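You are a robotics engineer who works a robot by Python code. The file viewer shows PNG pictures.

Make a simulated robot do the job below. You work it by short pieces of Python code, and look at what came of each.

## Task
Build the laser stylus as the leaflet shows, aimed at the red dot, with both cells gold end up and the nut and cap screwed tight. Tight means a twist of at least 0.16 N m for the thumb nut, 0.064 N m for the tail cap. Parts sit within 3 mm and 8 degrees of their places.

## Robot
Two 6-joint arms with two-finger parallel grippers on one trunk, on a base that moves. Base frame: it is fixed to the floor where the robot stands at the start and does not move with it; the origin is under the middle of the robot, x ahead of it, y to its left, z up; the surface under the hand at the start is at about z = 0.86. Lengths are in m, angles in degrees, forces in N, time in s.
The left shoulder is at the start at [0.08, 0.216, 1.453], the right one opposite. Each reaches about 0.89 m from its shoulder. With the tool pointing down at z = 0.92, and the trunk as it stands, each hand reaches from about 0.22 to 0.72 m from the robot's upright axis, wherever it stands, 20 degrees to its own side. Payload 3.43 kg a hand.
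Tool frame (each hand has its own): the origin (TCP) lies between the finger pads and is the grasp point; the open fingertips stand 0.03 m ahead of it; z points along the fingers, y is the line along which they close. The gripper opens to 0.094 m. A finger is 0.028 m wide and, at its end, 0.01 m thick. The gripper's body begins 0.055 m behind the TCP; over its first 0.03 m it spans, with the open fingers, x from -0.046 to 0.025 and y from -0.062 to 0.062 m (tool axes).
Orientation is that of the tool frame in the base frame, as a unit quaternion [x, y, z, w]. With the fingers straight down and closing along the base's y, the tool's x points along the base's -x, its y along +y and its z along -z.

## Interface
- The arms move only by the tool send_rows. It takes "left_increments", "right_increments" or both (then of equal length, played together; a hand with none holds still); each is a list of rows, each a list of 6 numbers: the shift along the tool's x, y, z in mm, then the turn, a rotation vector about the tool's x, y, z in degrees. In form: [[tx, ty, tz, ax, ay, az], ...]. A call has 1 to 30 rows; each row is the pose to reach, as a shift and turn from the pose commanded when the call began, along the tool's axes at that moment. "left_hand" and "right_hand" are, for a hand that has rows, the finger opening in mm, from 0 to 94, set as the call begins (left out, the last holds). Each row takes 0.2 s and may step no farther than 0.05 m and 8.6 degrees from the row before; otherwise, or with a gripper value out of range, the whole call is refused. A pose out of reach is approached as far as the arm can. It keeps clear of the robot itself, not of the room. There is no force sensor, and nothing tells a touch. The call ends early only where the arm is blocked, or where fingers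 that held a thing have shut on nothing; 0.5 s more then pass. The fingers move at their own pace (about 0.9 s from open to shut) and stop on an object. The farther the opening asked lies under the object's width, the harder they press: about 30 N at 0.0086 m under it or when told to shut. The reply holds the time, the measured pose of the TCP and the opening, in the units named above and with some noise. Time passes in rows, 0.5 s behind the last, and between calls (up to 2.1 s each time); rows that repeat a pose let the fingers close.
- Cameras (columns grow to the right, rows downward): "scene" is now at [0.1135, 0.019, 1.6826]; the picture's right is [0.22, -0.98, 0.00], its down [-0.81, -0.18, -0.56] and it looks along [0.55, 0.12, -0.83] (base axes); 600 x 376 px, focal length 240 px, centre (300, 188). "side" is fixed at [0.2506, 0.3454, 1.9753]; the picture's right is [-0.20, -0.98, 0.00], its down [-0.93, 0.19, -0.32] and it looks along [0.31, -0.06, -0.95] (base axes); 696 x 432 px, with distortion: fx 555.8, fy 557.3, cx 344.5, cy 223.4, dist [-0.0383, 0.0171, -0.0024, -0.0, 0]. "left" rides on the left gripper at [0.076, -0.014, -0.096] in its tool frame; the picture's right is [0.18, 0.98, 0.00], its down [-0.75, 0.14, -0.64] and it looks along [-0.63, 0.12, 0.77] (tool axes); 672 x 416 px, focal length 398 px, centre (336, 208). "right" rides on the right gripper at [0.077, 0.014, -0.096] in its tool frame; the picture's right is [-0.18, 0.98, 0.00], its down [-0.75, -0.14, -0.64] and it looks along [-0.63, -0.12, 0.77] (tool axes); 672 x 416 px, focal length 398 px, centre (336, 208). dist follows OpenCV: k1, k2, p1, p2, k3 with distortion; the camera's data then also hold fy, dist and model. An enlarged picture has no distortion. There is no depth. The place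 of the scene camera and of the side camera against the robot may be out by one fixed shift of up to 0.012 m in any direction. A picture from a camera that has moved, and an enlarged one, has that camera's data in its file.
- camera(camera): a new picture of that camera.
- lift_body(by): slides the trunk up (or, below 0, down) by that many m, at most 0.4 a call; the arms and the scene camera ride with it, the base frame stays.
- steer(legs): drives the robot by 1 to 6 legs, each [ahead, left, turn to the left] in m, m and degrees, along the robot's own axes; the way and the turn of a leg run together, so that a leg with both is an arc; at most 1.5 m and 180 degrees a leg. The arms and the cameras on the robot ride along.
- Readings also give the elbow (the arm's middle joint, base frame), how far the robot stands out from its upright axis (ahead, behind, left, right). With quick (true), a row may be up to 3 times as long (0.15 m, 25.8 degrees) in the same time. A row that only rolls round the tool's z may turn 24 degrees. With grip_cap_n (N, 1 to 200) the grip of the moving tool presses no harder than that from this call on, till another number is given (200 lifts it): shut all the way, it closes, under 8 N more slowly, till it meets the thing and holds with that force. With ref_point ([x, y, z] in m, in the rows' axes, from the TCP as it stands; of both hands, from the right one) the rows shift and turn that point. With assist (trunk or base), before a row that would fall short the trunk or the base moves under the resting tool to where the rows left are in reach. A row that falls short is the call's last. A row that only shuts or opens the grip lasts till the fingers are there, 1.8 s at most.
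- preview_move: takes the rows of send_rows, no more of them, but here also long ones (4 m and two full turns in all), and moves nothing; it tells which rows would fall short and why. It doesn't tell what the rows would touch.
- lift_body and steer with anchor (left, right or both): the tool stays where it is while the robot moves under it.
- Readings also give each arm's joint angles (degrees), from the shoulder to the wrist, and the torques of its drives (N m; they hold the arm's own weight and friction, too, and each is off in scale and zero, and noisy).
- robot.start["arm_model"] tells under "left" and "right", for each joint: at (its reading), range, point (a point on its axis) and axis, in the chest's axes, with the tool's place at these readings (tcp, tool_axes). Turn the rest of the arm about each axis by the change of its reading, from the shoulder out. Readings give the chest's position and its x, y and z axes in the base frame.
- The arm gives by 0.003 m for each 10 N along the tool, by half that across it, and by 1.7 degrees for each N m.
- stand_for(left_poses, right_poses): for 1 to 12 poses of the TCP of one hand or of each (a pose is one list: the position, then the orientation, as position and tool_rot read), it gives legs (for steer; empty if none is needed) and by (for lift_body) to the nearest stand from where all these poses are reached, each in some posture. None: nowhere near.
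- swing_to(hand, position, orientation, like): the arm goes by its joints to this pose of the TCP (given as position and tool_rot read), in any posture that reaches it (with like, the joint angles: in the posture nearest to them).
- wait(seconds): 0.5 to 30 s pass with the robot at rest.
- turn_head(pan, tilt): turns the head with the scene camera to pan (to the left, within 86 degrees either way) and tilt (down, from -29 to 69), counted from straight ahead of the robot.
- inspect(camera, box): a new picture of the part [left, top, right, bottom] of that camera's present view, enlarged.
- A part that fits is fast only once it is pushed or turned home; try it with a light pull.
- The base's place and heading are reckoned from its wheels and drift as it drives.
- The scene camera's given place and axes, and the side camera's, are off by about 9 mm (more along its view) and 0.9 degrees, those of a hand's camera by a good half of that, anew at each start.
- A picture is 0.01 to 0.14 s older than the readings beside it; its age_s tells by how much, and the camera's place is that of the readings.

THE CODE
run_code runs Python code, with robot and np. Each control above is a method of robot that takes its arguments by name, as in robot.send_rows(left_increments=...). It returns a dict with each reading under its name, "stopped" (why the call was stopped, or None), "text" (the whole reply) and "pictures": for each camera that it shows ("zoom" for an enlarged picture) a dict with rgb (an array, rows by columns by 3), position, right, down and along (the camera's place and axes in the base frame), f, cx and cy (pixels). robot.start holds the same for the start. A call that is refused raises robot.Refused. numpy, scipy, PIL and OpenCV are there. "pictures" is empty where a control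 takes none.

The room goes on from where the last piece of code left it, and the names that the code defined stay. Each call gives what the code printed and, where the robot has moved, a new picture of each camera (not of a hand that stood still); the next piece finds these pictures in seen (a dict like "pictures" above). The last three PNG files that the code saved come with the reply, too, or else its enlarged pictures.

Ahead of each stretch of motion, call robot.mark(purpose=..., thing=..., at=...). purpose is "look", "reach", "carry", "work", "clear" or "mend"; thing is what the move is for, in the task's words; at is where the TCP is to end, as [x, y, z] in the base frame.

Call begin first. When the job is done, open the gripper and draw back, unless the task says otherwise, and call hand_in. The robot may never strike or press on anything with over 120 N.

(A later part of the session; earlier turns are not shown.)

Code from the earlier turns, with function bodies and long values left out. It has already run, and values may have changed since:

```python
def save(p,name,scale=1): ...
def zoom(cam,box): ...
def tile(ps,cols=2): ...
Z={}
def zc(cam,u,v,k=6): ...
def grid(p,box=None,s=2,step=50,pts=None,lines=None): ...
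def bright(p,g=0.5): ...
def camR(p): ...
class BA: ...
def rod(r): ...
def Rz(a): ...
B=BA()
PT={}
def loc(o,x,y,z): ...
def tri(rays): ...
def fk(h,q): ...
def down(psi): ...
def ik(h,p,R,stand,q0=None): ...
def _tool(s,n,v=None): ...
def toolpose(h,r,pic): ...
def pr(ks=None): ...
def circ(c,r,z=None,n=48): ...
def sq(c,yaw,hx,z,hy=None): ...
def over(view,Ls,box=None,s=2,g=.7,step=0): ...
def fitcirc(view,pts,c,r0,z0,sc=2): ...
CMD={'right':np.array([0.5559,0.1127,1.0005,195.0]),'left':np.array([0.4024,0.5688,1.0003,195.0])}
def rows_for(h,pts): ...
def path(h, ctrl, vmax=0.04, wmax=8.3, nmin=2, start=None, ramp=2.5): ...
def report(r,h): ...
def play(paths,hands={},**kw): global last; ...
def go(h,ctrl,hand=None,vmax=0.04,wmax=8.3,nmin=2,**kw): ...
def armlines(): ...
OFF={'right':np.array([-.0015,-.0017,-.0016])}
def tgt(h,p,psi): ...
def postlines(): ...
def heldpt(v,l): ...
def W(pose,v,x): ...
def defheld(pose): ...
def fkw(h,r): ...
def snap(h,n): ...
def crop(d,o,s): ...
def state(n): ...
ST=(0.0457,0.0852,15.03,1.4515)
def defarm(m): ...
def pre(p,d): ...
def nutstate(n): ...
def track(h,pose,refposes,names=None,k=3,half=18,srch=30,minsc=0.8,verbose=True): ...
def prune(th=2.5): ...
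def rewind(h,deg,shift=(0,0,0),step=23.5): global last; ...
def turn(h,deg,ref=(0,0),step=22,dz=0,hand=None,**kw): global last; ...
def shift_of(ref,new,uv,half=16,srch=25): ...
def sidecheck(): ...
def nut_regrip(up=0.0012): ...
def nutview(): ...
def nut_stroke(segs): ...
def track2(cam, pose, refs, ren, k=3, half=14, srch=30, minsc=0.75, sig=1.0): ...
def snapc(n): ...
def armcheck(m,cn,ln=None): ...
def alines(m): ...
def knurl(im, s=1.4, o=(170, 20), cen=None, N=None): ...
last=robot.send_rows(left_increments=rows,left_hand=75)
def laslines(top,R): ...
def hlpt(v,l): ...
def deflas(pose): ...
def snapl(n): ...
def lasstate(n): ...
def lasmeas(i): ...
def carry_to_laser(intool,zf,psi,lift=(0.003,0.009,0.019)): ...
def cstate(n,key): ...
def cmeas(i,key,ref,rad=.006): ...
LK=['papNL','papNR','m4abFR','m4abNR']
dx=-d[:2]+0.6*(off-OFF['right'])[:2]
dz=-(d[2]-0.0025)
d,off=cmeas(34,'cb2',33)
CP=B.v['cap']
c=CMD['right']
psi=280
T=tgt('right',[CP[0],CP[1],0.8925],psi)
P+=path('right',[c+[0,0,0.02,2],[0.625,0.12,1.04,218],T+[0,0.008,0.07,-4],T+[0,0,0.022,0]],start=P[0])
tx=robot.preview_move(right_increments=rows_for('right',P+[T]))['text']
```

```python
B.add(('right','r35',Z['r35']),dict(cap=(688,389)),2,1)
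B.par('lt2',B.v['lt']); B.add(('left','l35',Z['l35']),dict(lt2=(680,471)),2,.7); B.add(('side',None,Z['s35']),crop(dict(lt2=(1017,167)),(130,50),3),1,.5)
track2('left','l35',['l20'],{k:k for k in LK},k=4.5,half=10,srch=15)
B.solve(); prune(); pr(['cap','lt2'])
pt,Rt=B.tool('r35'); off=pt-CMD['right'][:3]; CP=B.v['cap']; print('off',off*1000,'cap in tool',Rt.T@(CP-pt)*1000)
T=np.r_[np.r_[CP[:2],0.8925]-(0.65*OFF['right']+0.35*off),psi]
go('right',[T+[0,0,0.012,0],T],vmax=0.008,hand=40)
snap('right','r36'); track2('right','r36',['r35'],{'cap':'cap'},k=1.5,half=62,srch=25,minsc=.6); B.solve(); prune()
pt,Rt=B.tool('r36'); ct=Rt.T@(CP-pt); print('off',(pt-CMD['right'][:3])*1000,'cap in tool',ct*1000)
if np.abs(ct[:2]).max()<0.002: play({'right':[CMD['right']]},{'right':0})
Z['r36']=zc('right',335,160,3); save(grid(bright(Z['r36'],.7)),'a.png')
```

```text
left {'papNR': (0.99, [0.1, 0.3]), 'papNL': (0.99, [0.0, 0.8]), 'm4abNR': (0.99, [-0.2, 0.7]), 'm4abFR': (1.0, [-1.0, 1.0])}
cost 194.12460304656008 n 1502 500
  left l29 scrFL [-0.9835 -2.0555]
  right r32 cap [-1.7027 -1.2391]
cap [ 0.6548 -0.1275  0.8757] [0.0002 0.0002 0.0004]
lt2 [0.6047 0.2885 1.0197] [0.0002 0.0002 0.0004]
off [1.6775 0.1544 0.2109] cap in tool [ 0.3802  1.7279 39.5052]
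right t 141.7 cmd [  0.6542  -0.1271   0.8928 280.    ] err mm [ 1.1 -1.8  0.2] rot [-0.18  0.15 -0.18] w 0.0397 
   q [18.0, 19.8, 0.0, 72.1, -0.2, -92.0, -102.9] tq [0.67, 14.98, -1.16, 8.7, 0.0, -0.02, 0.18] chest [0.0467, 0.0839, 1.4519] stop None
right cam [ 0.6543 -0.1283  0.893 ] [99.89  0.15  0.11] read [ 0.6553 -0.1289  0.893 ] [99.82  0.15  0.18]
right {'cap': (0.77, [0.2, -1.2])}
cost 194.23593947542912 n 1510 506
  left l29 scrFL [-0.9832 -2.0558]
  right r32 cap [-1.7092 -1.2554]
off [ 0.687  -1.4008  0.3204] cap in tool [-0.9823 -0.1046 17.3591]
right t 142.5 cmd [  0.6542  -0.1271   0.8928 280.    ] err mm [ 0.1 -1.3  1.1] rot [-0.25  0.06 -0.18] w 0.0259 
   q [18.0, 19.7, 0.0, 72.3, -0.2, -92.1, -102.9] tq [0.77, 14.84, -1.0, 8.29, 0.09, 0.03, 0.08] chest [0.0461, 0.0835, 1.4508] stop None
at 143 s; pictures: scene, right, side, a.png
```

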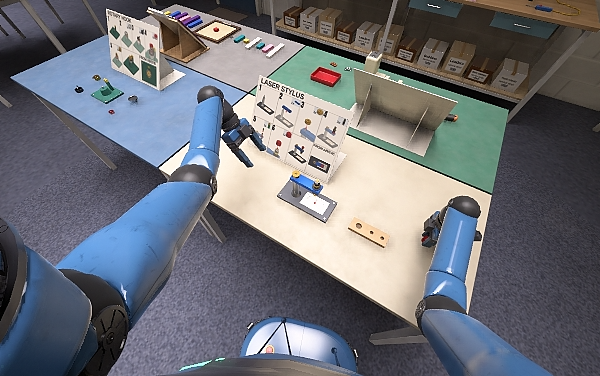

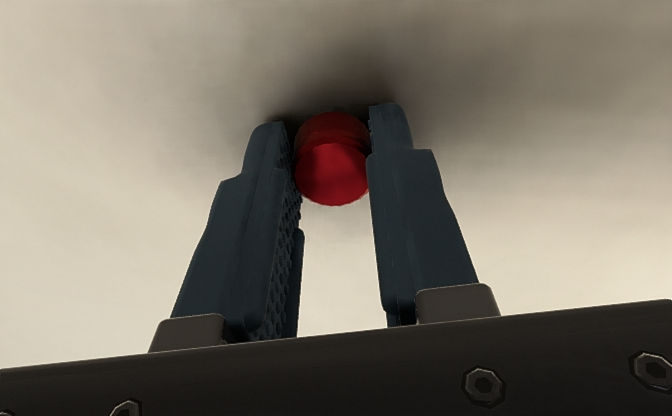

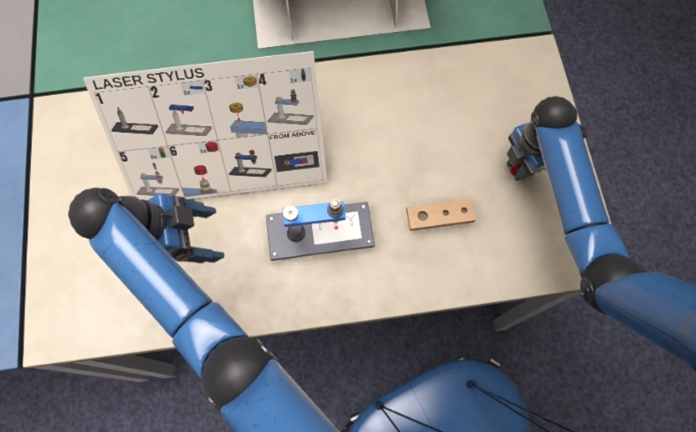

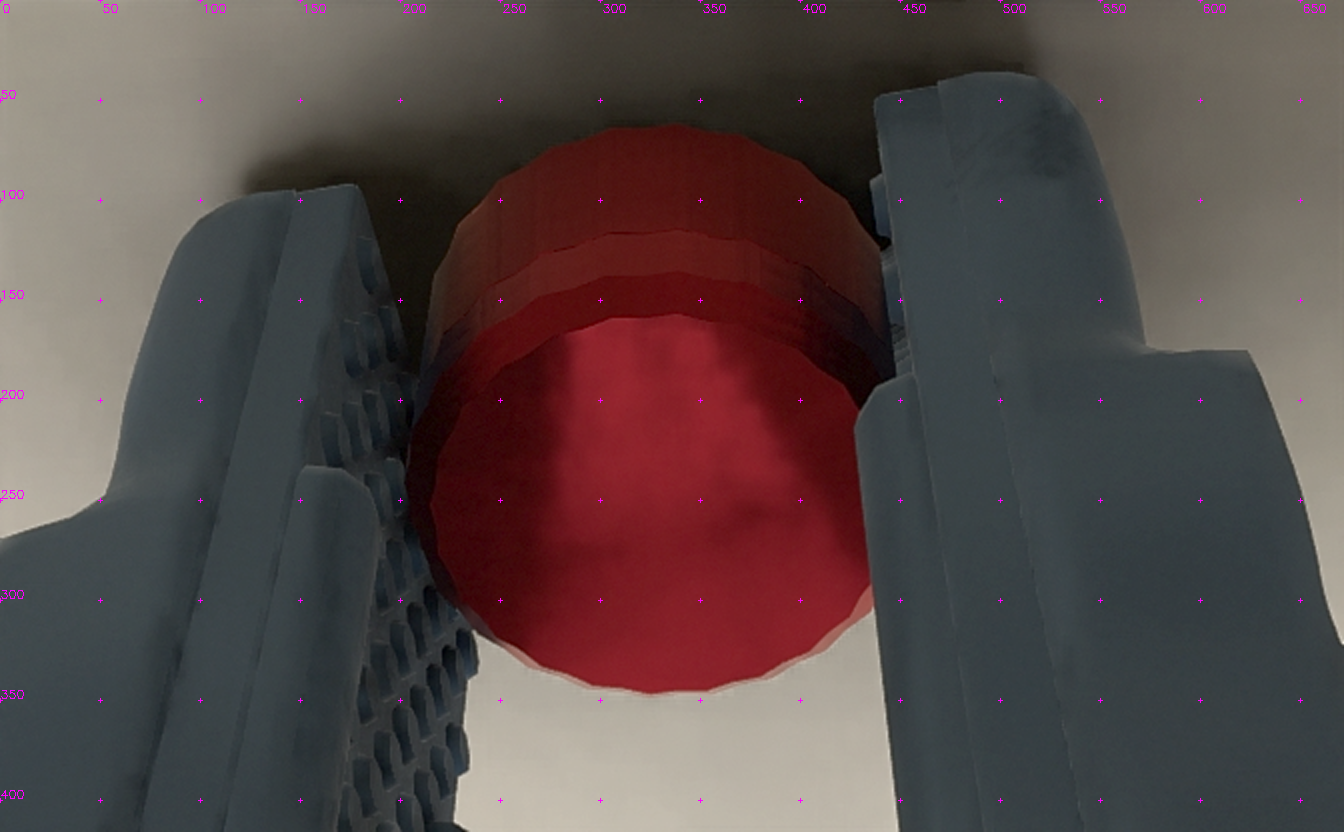

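```python
HC=B.atz(('right','tool',Z['r36']),(333,256.5),0.0174); print(HC)
OFF['right']=np.array([0.0004,-0.0006,-0.0002]); psi=386; c=CMD['right']; LT=B.v['lt2']
T=tgt('right',np.r_[LT[:2],1.062]-down(psi)@np.r_[HC[:2],0],psi)
P=path('right',[c+[0,0,0.07,3],[0.655,0.06,1.03,328],[0.62,0.25,1.08,380],T+[0,0,.005,0]])+[T+[0,0,dz,0] for dz in (.002,.0007,0)]
print(np.array(P),'wrist',min(ik('right',x[:3],down(x[3]),ST,last['right_joint angles'])[0][5] for x in P))
tx=robot.preview_move(right_increments=rows_for('right',P))['text']; print(tx); assert 'every row' in tx
robot.mark(purpose='carry',thing='tail cap onto the laser body',at=[float(LT[0]),float(LT[1]),1.05])
play({'right':P})
snap('right','r37'); snapl('l37'); Z['r37']=zoom('right',[100,0,520,260]); Z['l37']=zc('left',315,250,6)
save(grid(bright(Z['r37'],.7)),'a.png'); save(grid(bright(Z['l37'],.7)),'b.png')
```

```text
[-0.0011  0.0001  0.0174]
[[  0.6542  -0.1259   0.9078 280.9067]
 [  0.6542  -0.1161   0.9364 284.3319]
 [  0.6543  -0.0917   0.9651 291.0567]
 [  0.6545  -0.0607   0.9849 298.8902]
 [  0.6546  -0.0283   0.9982 306.7522]
 [  0.654    0.0038   1.0094 314.6142]
 [  0.6525   0.0353   1.0199 322.4763]
 [  0.65     0.066    1.0296 330.3383]
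 [  0.6466   0.0962   1.0387 338.2003]
 [  0.6425   0.1257   1.0471 346.0623]
 [  0.6376   0.1547   1.0549 353.9244]
 [  0.632    0.1839   1.062  361.7864]
 [  0.6257   0.2143   1.0678 369.6484]
 [  0.618    0.2469   1.0713 377.5105]
 [  0.61     0.2756   1.0703 383.5824]
 [  0.6053   0.2896   1.0672 386.    ]
 [  0.6053   0.2896   1.0642 386.    ]
 [  0.6053   0.2896   1.0629 386.    ]
 [  0.6053   0.2896   1.0622 386.    ]] wrist -114.4
every row is in reach
right t 146.6 cmd [  0.6053   0.2896   1.0622 386.    ] err mm [-0.4 -0.1 -0.7] rot [-0.14  0.09 -0.12] w 0.0259 
   q [-27.7, 41.0, 0.0, 67.0, -0.1, -108.2, -163.2] tq [0.81, 19.88, -1.1, 8.4, -0.01, 0.05, 0.09] chest [0.0463, 0.0838, 1.4508] stop None
right cam [0.6047 0.2908 1.0604] [-154.11   -0.08    0.16] read [0.6049 0.2895 1.0615] [-154.12   -0.14    0.09]
at 147 s; pictures: scene, right, side, a.png, b.png
```

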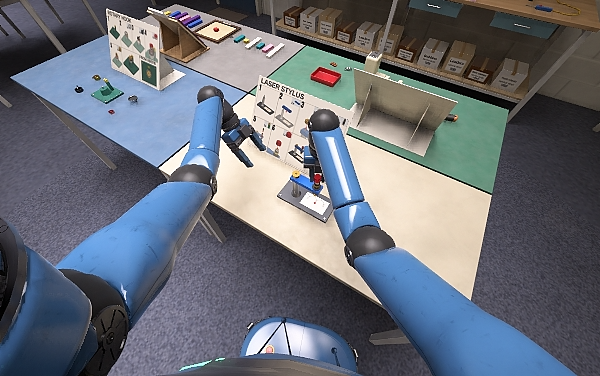

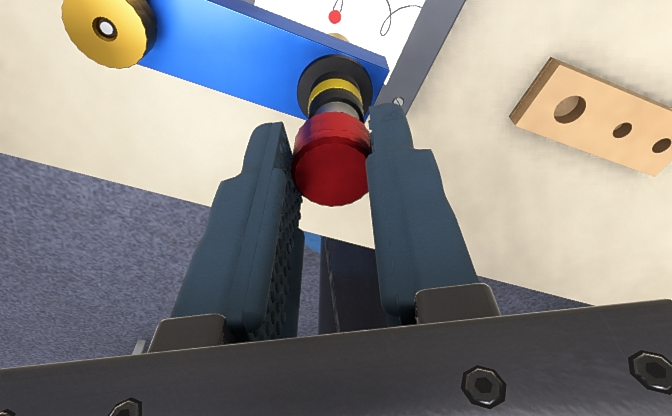

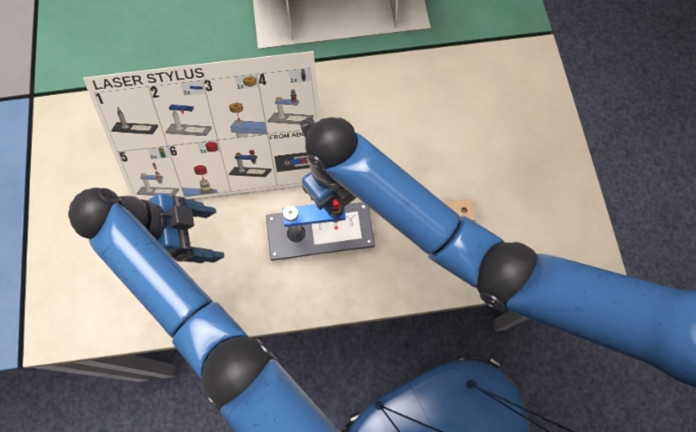

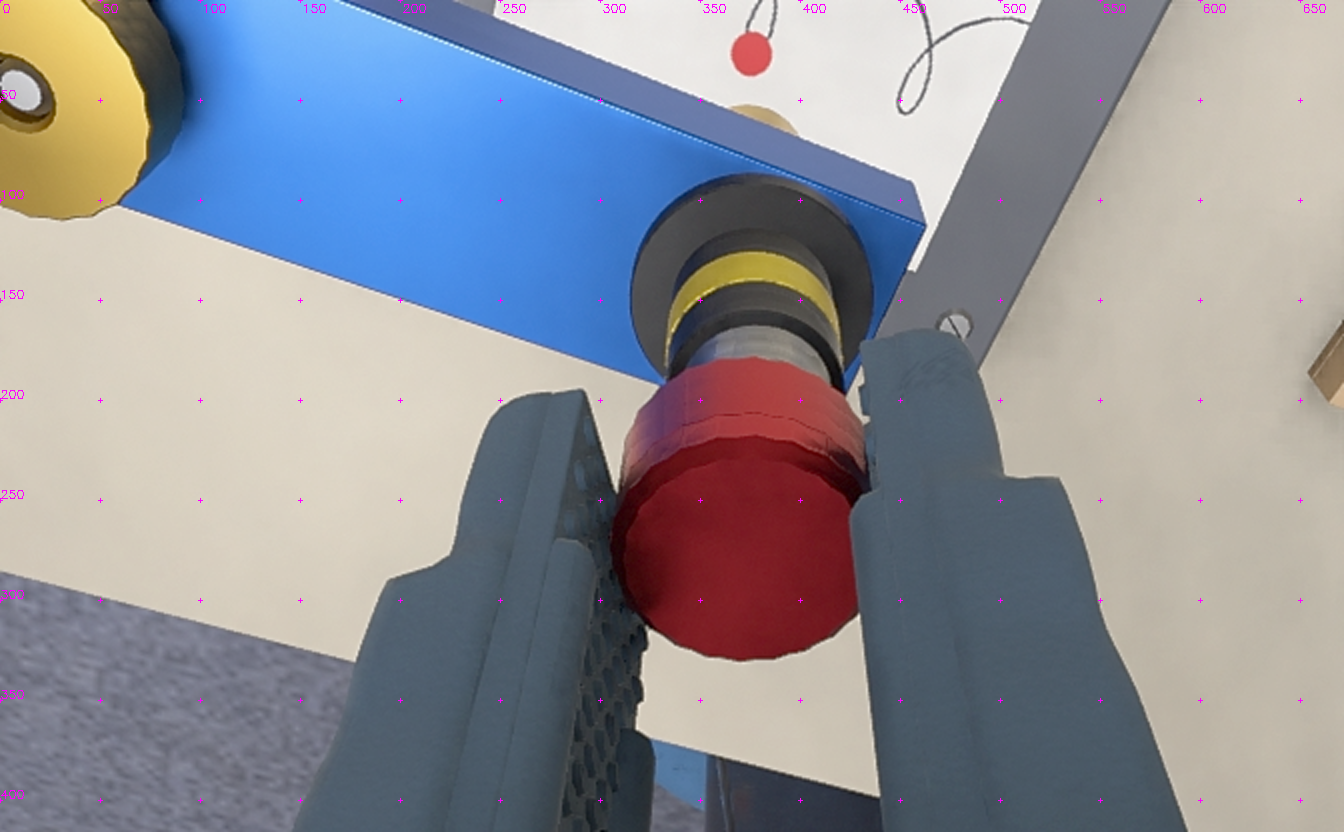

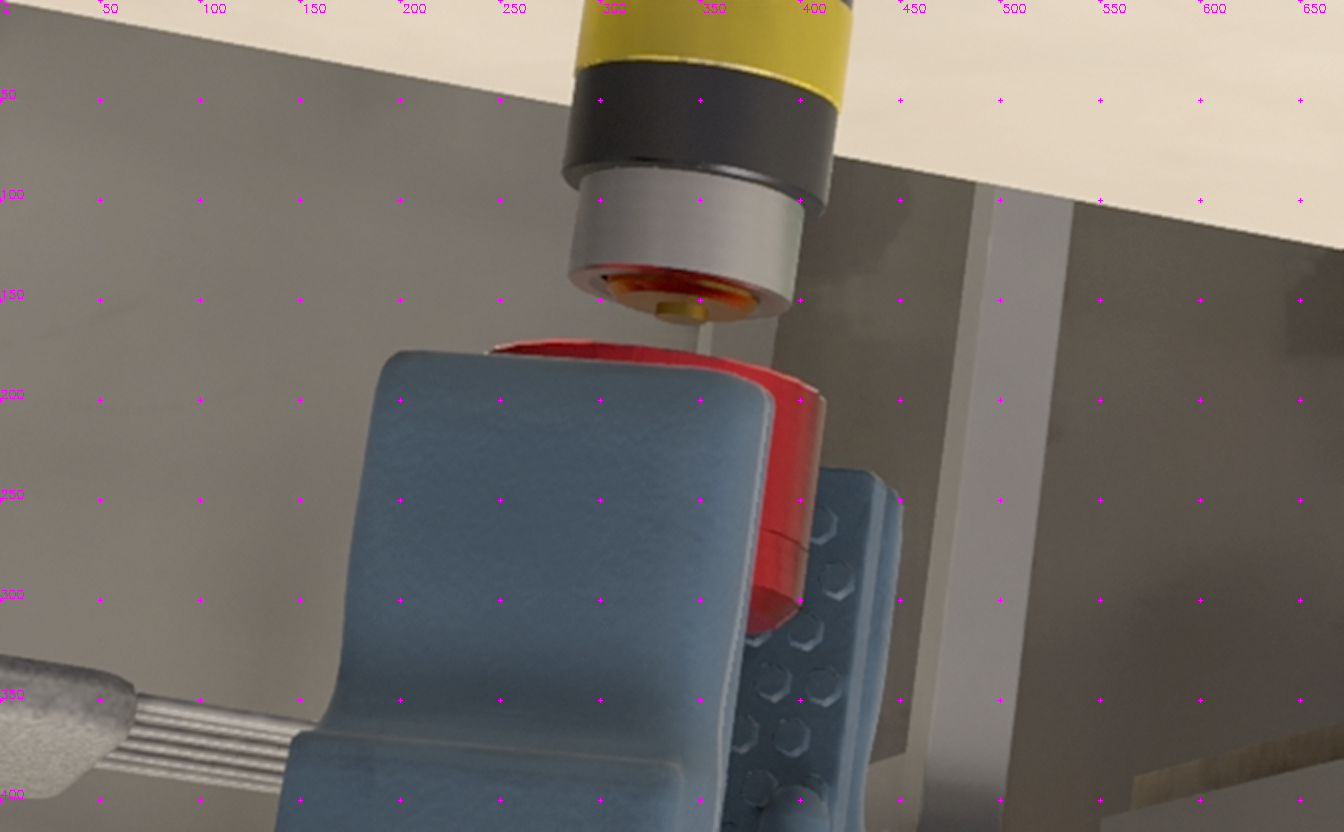

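```python
B.par('hc',HC); PT['hcb']=lambda v:v['hc']+[0,0,0.0168]
def defcap(n): PT[n+'hcb']=lambda v:W(n,v,v['hc']+[0,0,0.0168])
defcap('r37')
B.add(('right','tool',Z['r36']),dict(hc=(666,513)),2,1)
B.add(('right','r37',Z['r37']),dict(stud=(21,91),dot=(751.5,54),papNR=(915,271),scrNR=(955,327)),2,.6)
B.add(('left','l37',Z['l37']),dict(r37hcb=(655.5,380),lt2=(680,291)),2,.8)
track2('left','l37',['l20'],{k:k for k in LK},k=4.5,half=10,srch=15)
B.solve(); prune(); pr(['hc','lt2'])
def capstate(n):
    pt,Rt=B.tool(n); d=B.X(n+'hcb')-B.v['lt2']; off=pt-CMD['right'][:3]; print('cap bottom - laser top',d*1000,'off',off*1000); return d,off
def capmeas(i):
    n=f'r{i}'; snap('right',n); snapl(f'l{i}'); defcap(n)
    track2('right',n,['r37'],{k:k for k in ['stud','dot','papNR']},k=2,half=11,srch=20,sig=.7)
    track2('left',f'l{i}',['l20'],{k:k for k in LK},k=4.5,half=10,srch=15)
    B.solve(); prune(); o=capstate(n); LT=B.v['lt2']; Ls=[circ(LT,.0087),circ(LT,.0104,LT[2]-.0082),circ(B.X(n+'hcb'),.0134)]
    save(tile([over(('right',n,zc('right',335,120,4)),Ls,s=1),over(('left',f'l{i}',zc('left',315,245,6)),Ls,s=1)]),'a.png'); return o
d,off=capstate('r37')
dx=-d[:2]+0.5*(off-OFF['right'])[:2]; dz=-(d[2]-0.0015); c=CMD['right']; print(dx,dz)
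go('right',[c+np.r_[dx,dz*.4,0],c+np.r_[dx,dz,0]],vmax=0.004)
d,off=capmeas(38)
```

```text
left {'papNR': (1.0, [-0.0, 0.2]), 'papNL': (0.99, [-0.1, 0.6]), 'm4abNR': (0.99, [-0.5, 0.5]), 'm4abFR': (0.99, [-1.3, 0.6])}
cost 196.85136483857096 n 1544 521
  left l29 scrFL [-0.9579 -2.0881]
  right r32 cap [-1.7013 -1.2595]
hc [-0.001   0.0001  0.0173] [0.0002 0.0001 0.0004]
lt2 [0.6047 0.2885 1.0197] [0.0001 0.0002 0.0003]
cap bottom - laser top [-1.0707  0.9724  7.4569] off [-0.7199  0.4669 -0.956 ]
[ 0.0005 -0.0004] -0.005956928948303077
right t 147.4 cmd [  0.6058   0.2892   1.0562 386.    ] err mm [ 0.7  0.1 -0.9] rot [-0.14  0.09 -0.12] w 0.0259 
   q [-27.5, 41.0, 0.0, 66.1, -0.1, -107.2, -163.4] tq [0.44, 20.86, -1.07, 8.87, -0.04, -0.02, 0.17] chest [0.0464, 0.0837, 1.4508] stop None
right cam [0.6053 0.289  1.0557] [-154.18   -0.06    0.1 ] read [0.6065 0.2893 1.0553] [-154.12   -0.14    0.09]
right {'papNR': (0.92, [-1.0, 1.4]), 'dot': (0.96, [-1.6, 2.1]), 'stud': (0.98, [-2.0, 4.8])}
left {'papNR': (0.99, [-0.4, 0.3]), 'papNL': (0.99, [-0.6, 0.9]), 'm4abNR': (0.99, [-1.0, 0.7]), 'm4abFR': (0.99, [-1.8, 1.1])}
cost 199.22544278823315 n 1570 533
  left l29 scrFL [-0.9587 -2.097 ]
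  right r32 cap [-1.6956 -1.2531]
cap bottom - laser top [ 0.8932 -0.1533  1.4151] off [ 0.6399 -0.2398 -1.028 ]
at 147 s; pictures: scene, right, side, a.png
```

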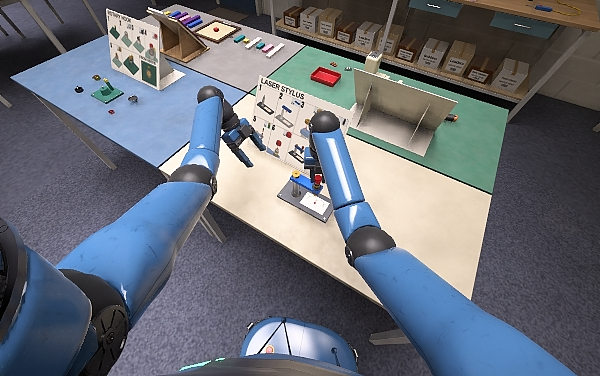

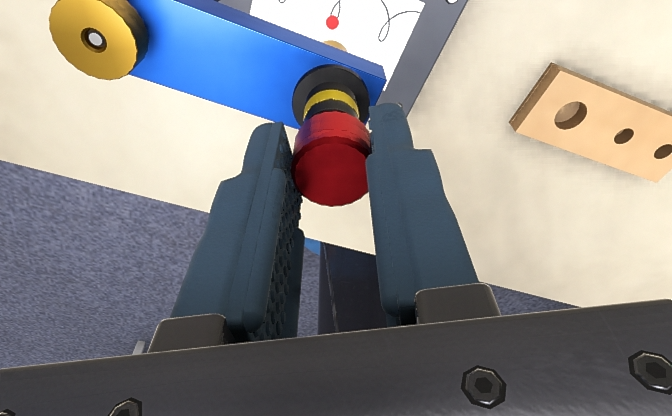

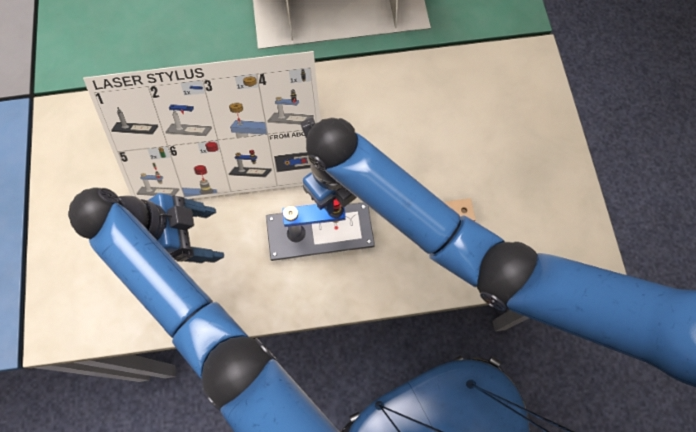

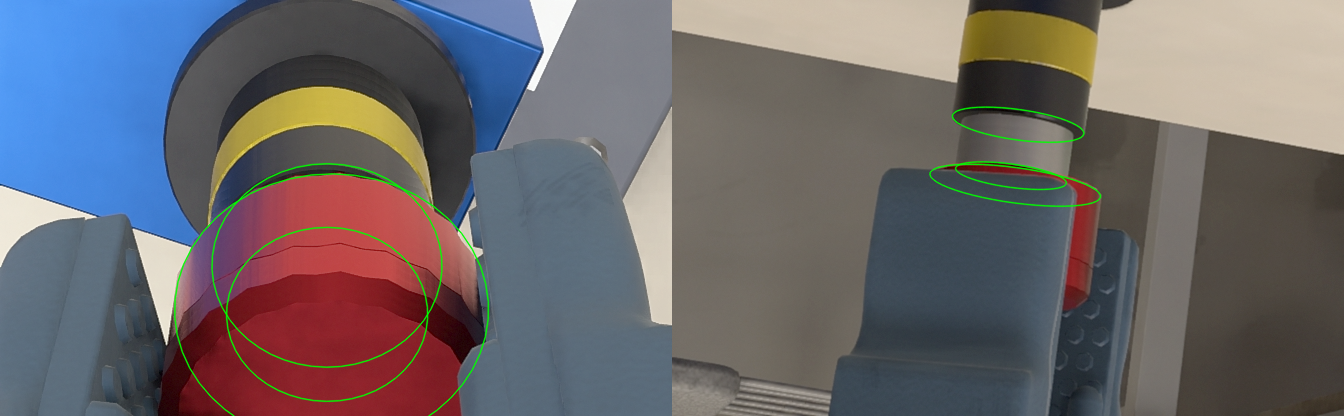

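```python
c=CMD['right']; dx=np.array([-0.0007,0.0001])
go('right',[c+np.r_[dx,-0.0005,0],c+np.r_[dx,-0.002,0],c+np.r_[dx,-0.0065,0]],vmax=0.002)
d,off=capmeas(39)
```

```text
right t 149.0 cmd [  0.6051   0.2893   1.0497 386.    ] err mm [-0.1 -0.2 -0.4] rot [-0.03  0.11  0.13] w 0.0259 
   q [-27.5, 40.4, 0.0, 66.0, 0.1, -106.4, -163.4] tq [1.78, 18.94, -1.32, 7.94, -0.28, -0.22, 0.07] chest [0.0464, 0.0839, 1.4508] stop None
right cam [0.6067 0.289  1.0498] [-153.97   -0.02   -0.06] read [0.605  0.2891 1.0493] [-153.87   -0.11   -0.03]
right {'dot': (0.97, [-0.9, -2.1]), 'stud': (0.98, [-2.8, -2.2])}
left {'papNR': (0.99, [-0.5, 0.7]), 'papNL': (0.99, [-0.6, 1.1]), 'm4abNR': (0.99, [-1.7, 1.0]), 'm4abFR': (0.99, [-1.9, 1.5])}
cost 200.5583826399146 n 1594 545
  left l29 scrFL [-0.9461 -2.0986]
  right r32 cap [-1.6945 -1.2535]
cap bottom - laser top [-0.0058 -0.2834 -4.2774] off [ 0.5049 -0.5239 -0.212 ]
at 149 s; pictures: scene, right, side, a.png
```

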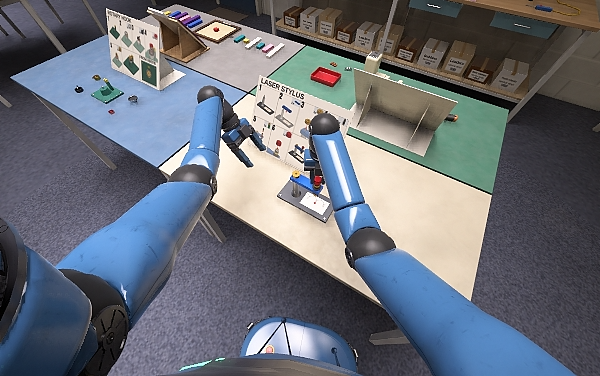

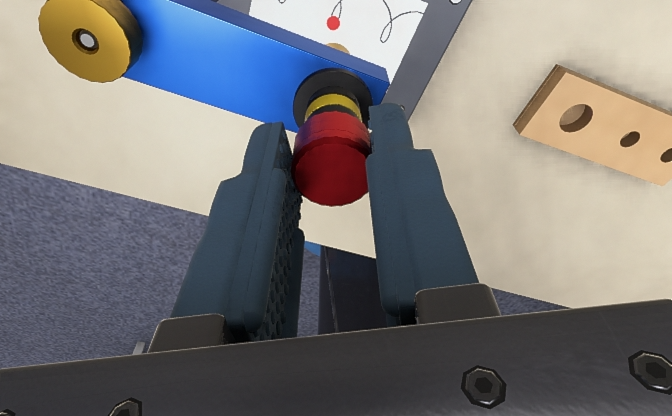

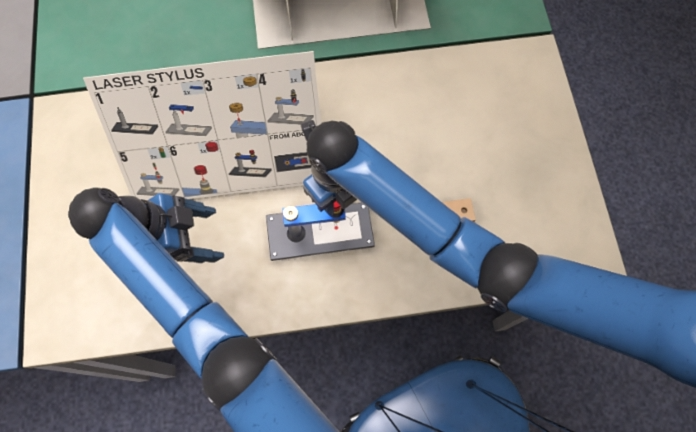

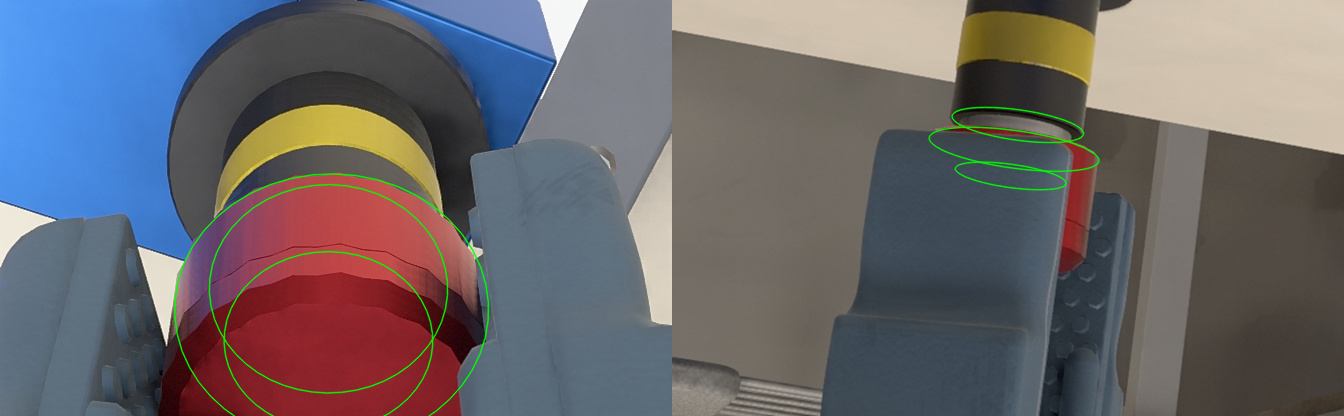

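```python
robot.mark(purpose='work',thing='screw the tail cap tight',at=[0.605,0.2885,1.046])
def capview(): return np.hstack([grid(bright(zc('left',315,240,6),.7),box=[200,60,480,380],s=1.3,step=20),bright(zc('right',335,160,3.5),.7)[:,150:520]])
ims=[capview()]
turn('right',166,ref=(-0.001,0.0001),dz=0.0012); ims.append(capview())
if abs(last['right_joint torques'][6]-0.10)<0.1:
    turn('right',165,ref=(-0.001,0.0001),dz=0.0004); ims.append(capview())
sidecheck(); save(tile(ims,2),'a.png')
```

```text
right t 151.6 cmd [  0.6035   0.2881   1.0485 220.    ] err mm [ 0.6 -0.6  0.5] rot [ 0.22  0.08 -0.01] w 0.0259 
   q [-27.5, 40.0, 0.0, 66.7, 0.3, -106.6, 2.7] tq [1.43, 18.24, -1.24, 7.86, -0.34, -0.4, 0.01] chest [0.0465, 0.084, 1.4508] stop None
right t 153.9 cmd [ 0.6047  0.2897  1.0481 55.    ] err mm [ 0.4 -1.7  1.1] rot [-0.06  0.36 -0.08] w 0.0259 
   q [-27.4, 40.6, 0.0, 65.4, 0.3, -106.2, 167.6] tq [1.02, 19.57, -0.88, 7.95, -0.53, -0.05, 0.1] chest [0.046, 0.084, 1.4508] stop None
screw,dot,arm [(0, 0, 0.99), (0, 0, 1.0), (20, 19, 0.48)]
at 154 s; pictures: scene, right, side, a.png
```

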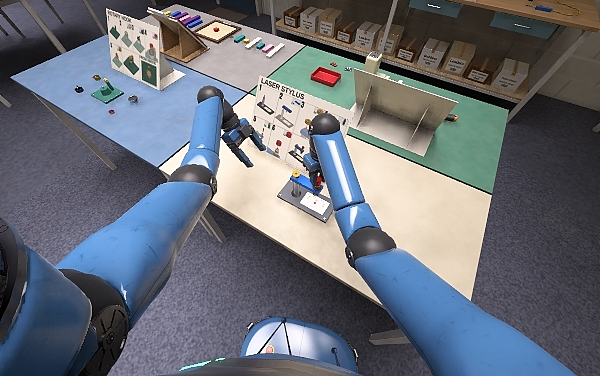

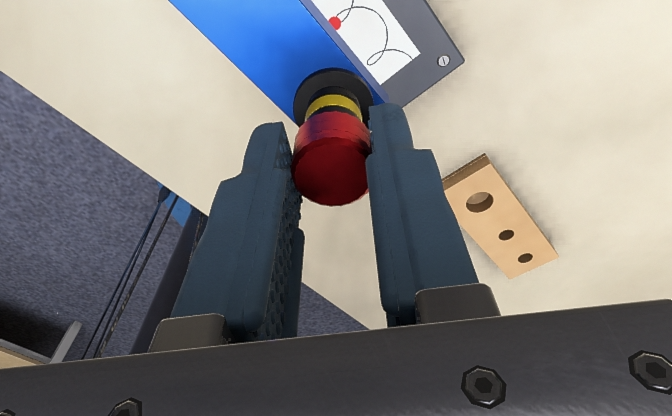

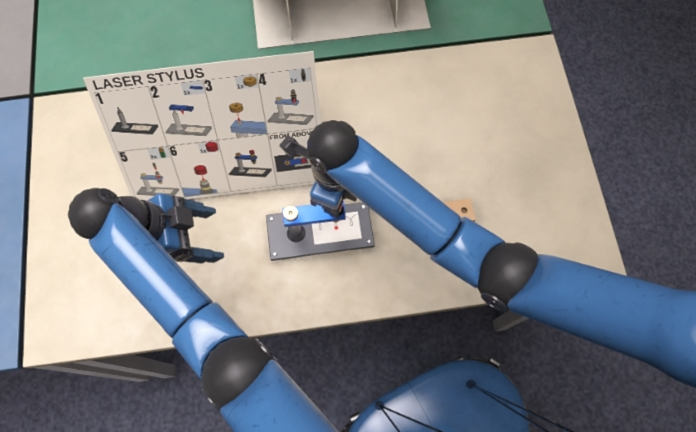

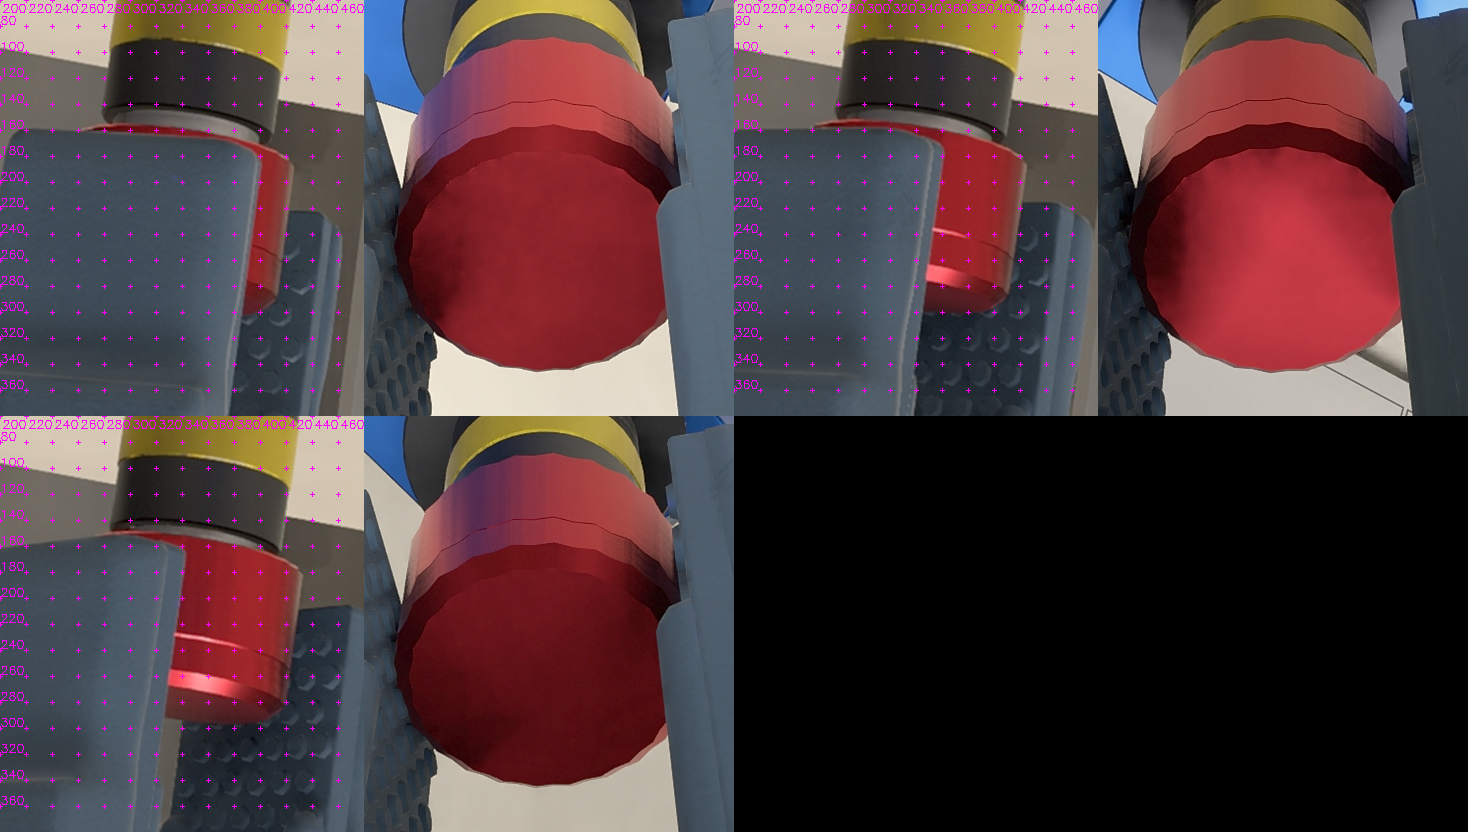

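```python
def cap_regrip(to=387,xy=(0.6047,0.2891),up=0):
    play({'right':[CMD['right']]},{'right':39})
    rewind('right',to-CMD['right'][3],np.r_[np.array(xy)-CMD['right'][:2],up])
    play({'right':[CMD['right']]},{'right':0})
def cap_stroke(segs):
    ims=[capview()]; w0=last['right_gripper_width']
    for a in segs:
        turn('right',a,dz=a/360*0.0017); ims.append(capview())
        if last['right_joint torques'][6]-0.10>0.11 or abs(last['right_gripper_width']-w0)>0.00025: print('resistance'); break
    sidecheck(); save(tile(ims,2),'a.png')
cap_regrip(); cap_stroke([130,101,101])
```

```text
right t 154.6 cmd [ 0.6047  0.2897  1.0481 55.    ] err mm [ 0.6 -2.8 -0.2] rot [ 0.    0.   -0.23] w 0.0392 
   q [-27.5, 40.3, 0.0, 65.8, -0.1, -106.1, 167.6] tq [0.32, 20.34, -0.88, 8.54, -0.08, -0.03, 0.04] chest [0.0465, 0.0835, 1.4508] stop None
right t 158.3 cmd [  0.6047   0.2891   1.0481 387.    ] err mm [ 0.5 -1.7 -0.6] rot [-0.03  0.11  0.29] w 0.0392 
   q [-27.4, 40.4, 0.0, 65.6, 0.1, -106.1, -164.7] tq [0.76, 20.28, -0.89, 8.1, 0.0, 0.03, 0.14] chest [0.0464, 0.0837, 1.4508] stop None
right t 159.0 cmd [  0.6047   0.2891   1.0481 387.    ] err mm [ 0.7 -1.8  0.2] rot [0.11 0.03 0.29] w 0.026 
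   q [-27.3, 40.4, 0.0, 65.8, 0.1, -106.2, -164.8] tq [1.14, 18.41, -1.12, 8.11, -0.22, -0.25, 0.05] chest [0.0451, 0.0857, 1.4514] stop None
right t 161.0 cmd [  0.6047   0.2891   1.0475 257.    ] err mm [-1.8 -1.  -0.2] rot [-0.07  0.09  0.09] w 0.0259 
   q [-27.5, 40.3, 0.0, 65.9, 0.0, -106.3, -34.5] tq [1.2, 19.13, -1.26, 8.53, -0.14, -0.06, 0.1] chest [0.0449, 0.0853, 1.4514] stop None
right t 162.7 cmd [  0.6047   0.2891   1.0471 156.    ] err mm [ 0.4 -1.6  0.8] rot [ 0.18 -0.27  0.1 ] w 0.0259 
   q [-27.5, 40.4, 0.0, 65.6, 0.0, -105.8, 66.4] tq [1.4, 19.27, -0.63, 7.7, -0.62, -0.24, 0.1] chest [0.0449, 0.0854, 1.4514] stop None
right t 164.4 cmd [ 0.6047  0.2891  1.0466 55.    ] err mm [ 1.5 -0.8  0.9] rot [ 0.15 -0.05 -0.23] w 0.0259 
   q [-27.4, 40.3, 0.0, 65.7, 0.2, -105.8, 167.6] tq [1.47, 19.14, -1.15, 8.41, -0.39, -0.06, 0.09] chest [0.045, 0.0856, 1.4514] stop None
screw,dot,arm [(0, 0, 0.99), (0, 0, 1.0), (20, 19, 0.48)]
at 164 s; pictures: scene, side, a.png
```

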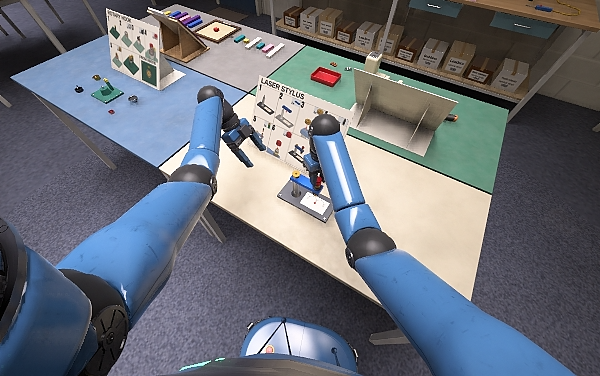

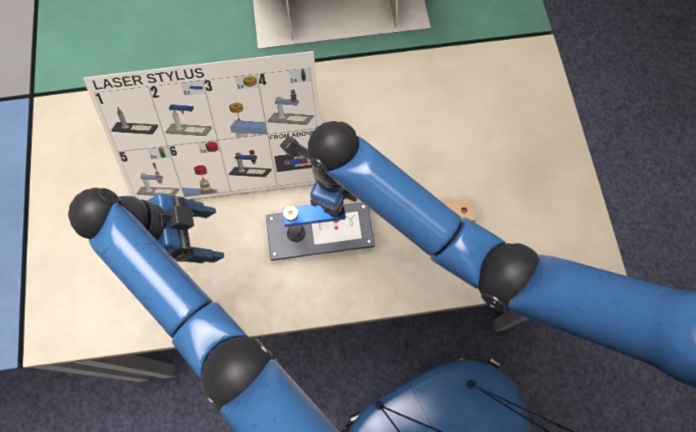

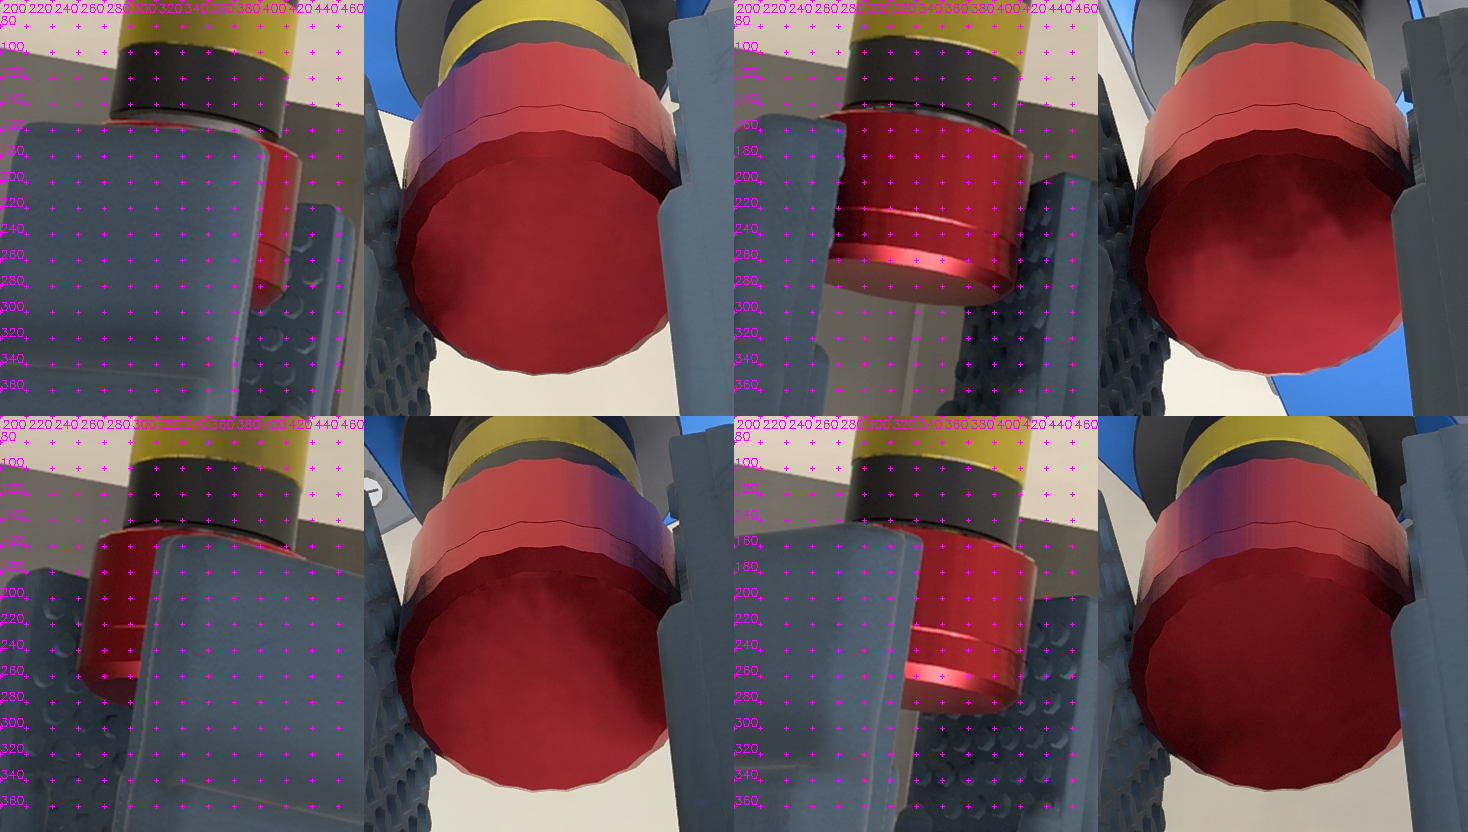

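```python
cap_regrip(up=0.0005); cap_stroke([130,101,101])
```

```text
right t 165.3 cmd [ 0.6047  0.2891  1.0466 55.    ] err mm [ 2.1 -1.  -0.6] rot [ 0.26  0.   -0.23] w 0.0391 
   q [-27.4, 40.2, 0.0, 65.8, 0.2, -105.8, 167.6] tq [0.37, 19.79, -1.04, 8.73, 0.01, -0.08, 0.09] chest [0.0453, 0.0852, 1.4514] stop None
right t 168.9 cmd [  0.6047   0.2891   1.0471 387.    ] err mm [ 0.7 -1.2 -1.4] rot [-0.19  0.31  0.18] w 0.0391 
   q [-27.4, 40.6, 0.0, 65.2, 0.0, -106.0, -164.7] tq [0.42, 20.56, -0.99, 8.17, -0.05, 0.04, 0.09] chest [0.0462, 0.0849, 1.452] stop None
right t 169.6 cmd [  0.6047   0.2891   1.0471 387.    ] err mm [ 1.1 -0.7  0.4] rot [ 0.03 -0.11  0.18] w 0.0259 
   q [-27.5, 40.1, 0.0, 66.0, -0.1, -106.0, -164.7] tq [0.75, 19.88, -0.74, 7.77, 0.02, 0.1, 0.16] chest [0.0459, 0.085, 1.452] stop None
right t 171.6 cmd [  0.6047   0.2891   1.0465 257.    ] err mm [ 1.3 -0.5  1. ] rot [0.13 0.39 0.18] w 0.0259 
   q [-27.4, 40.5, 0.0, 65.3, 0.4, -106.0, -34.7] tq [1.33, 20.08, -0.93, 8.78, -0.26, -0.11, 0.14] chest [0.0461, 0.0851, 1.452] stop None
right t 173.3 cmd [  0.6047   0.2891   1.046  156.    ] err mm [ 0.3 -0.3  1.9] rot [-0.02 -0.11 -0.24] w 0.0259 
   q [-27.5, 40.4, 0.0, 65.5, 0.0, -105.8, 66.8] tq [0.0, 16.82, -1.21, 7.28, -0.27, -0.29, 0.1] chest [0.046, 0.0852, 1.452] stop None
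right t 175.0 cmd [ 0.6047  0.2891  1.0455 55.    ] err mm [-1.1 -1.2  0.9] rot [ 0.11 -0.2  -0.23] w 0.0259 
   q [-27.6, 40.0, 0.0, 66.1, -0.1, -105.9, 167.8] tq [0.34, 17.26, -0.88, 7.3, -0.02, -0.37, 0.12] chest [0.0458, 0.0848, 1.452] stop None
screw,dot,arm [(0, 0, 0.96), (0, 0, 1.0), (20, 19, 0.48)]
at 175 s; pictures: scene, side, a.png
```

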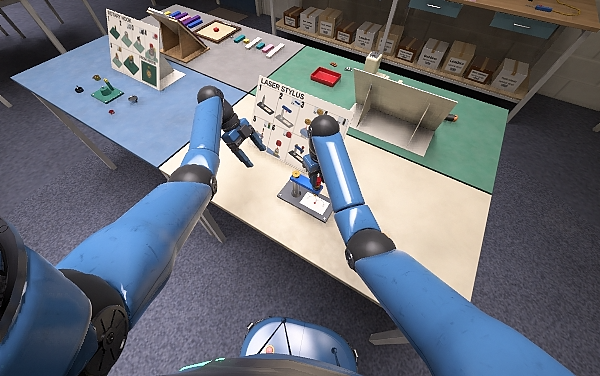

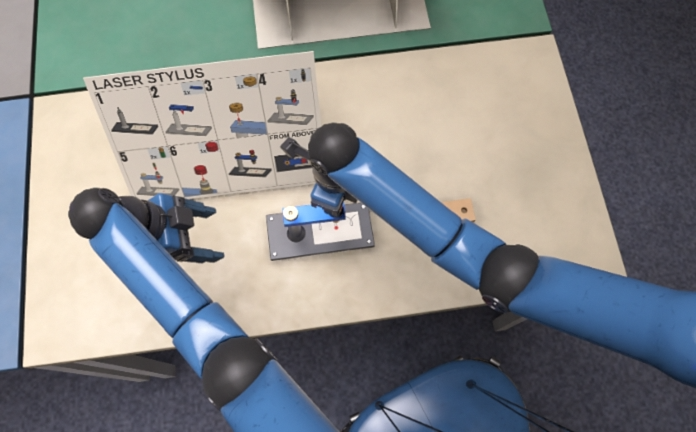

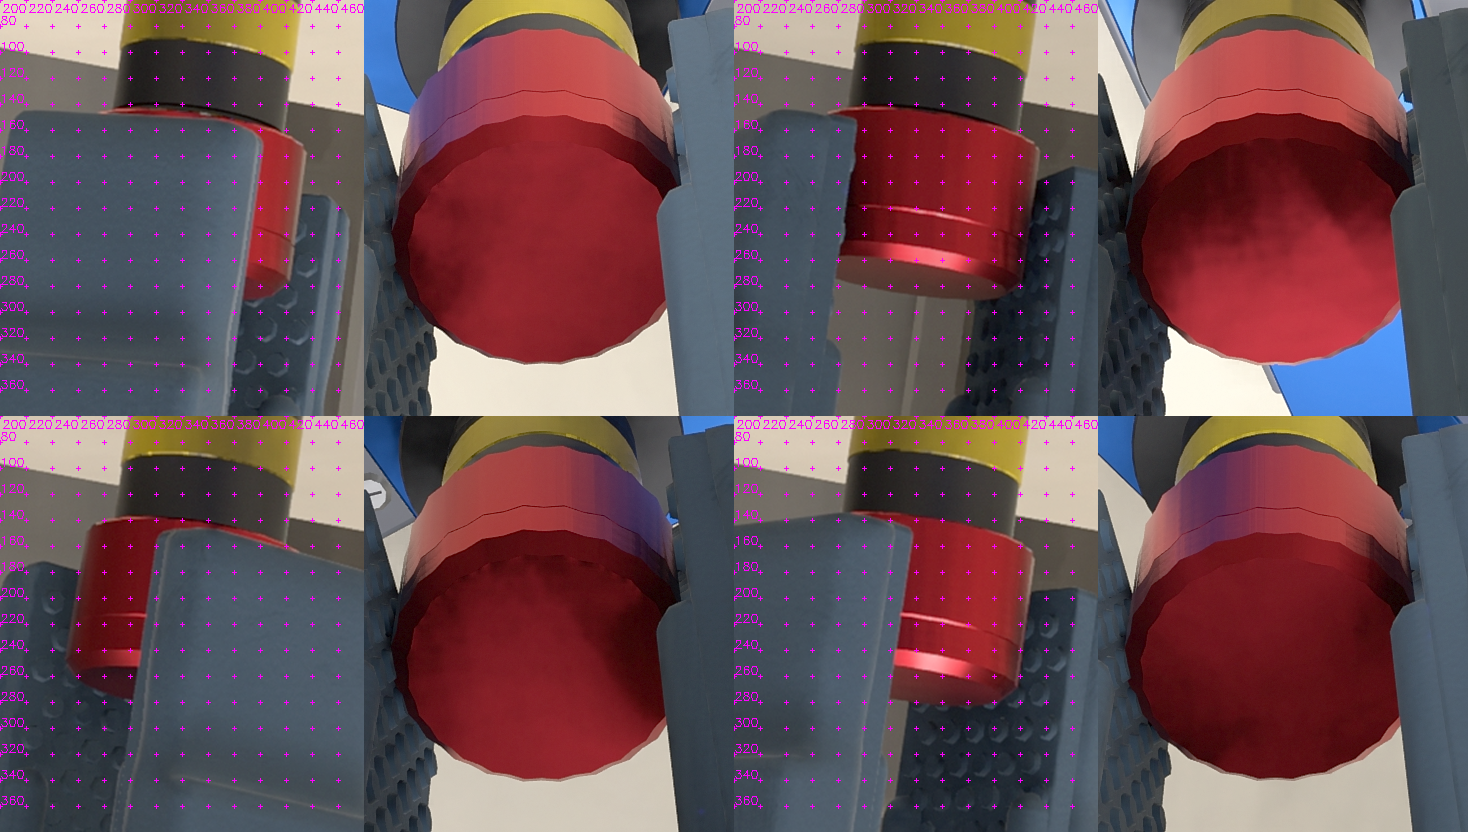

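```python
def cap_stroke(segs):
    ims=[capview()]; w0=last['right_gripper_width']
    for a in segs:
        turn('right',a,dz=a/360*0.0011); ims.append(capview())
        if last['right_joint torques'][6]-0.10>0.10 or abs(last['right_gripper_width']-w0)>0.00025: print('resistance'); break
    sidecheck(); save(tile(ims,2),'a.png')
cap_regrip(up=0.0007); cap_stroke([130,101,101])
```

```text
right t 175.9 cmd [ 0.6047  0.2891  1.0455 55.    ] err mm [-0.9 -0.8 -1. ] rot [0.1  0.05 0.03] w 0.039 
   q [-27.6, 40.0, 0.0, 66.0, 0.0, -105.9, 167.6] tq [0.54, 19.81, -1.15, 8.06, -0.01, -0.12, 0.06] chest [0.0461, 0.0851, 1.452] stop None
right t 179.4 cmd [  0.6047   0.2891   1.0462 387.    ] err mm [ 0.6 -1.  -1.2] rot [-0.08  0.33  0.18] w 0.039 
   q [-27.5, 40.6, 0.0, 64.9, 0.1, -105.8, -164.7] tq [0.41, 20.66, -0.85, 8.28, 0.01, 0.04, 0.05] chest [0.046, 0.0851, 1.452] stop None
right t 180.1 cmd [  0.6047   0.2891   1.0462 387.    ] err mm [ 1.  -1.4 -0.3] rot [ 0.05 -0.22  0.29] w 0.0259 
   q [-27.6, 40.2, 0.0, 65.7, -0.1, -105.8, -164.7] tq [0.47, 20.22, -1.02, 8.2, -0.01, -0.01, 0.14] chest [0.0459, 0.085, 1.452] stop None
right t 182.1 cmd [  0.6047   0.2891   1.0458 257.    ] err mm [ 0.7 -1.7 -0.4] rot [0.02 0.16 0.34] w 0.026 
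   q [-27.4, 40.3, 0.0, 65.4, 0.1, -105.9, -34.8] tq [1.14, 19.72, -1.18, 8.55, -0.58, 0.37, 0.38] chest [0.0451, 0.0848, 1.4522] stop None
resistance
screw,dot,arm [(0, 0, 0.97), (0, 0, 1.0), (-25, 1, 0.29)]
at 182 s; pictures: scene, right, side, a.png
```

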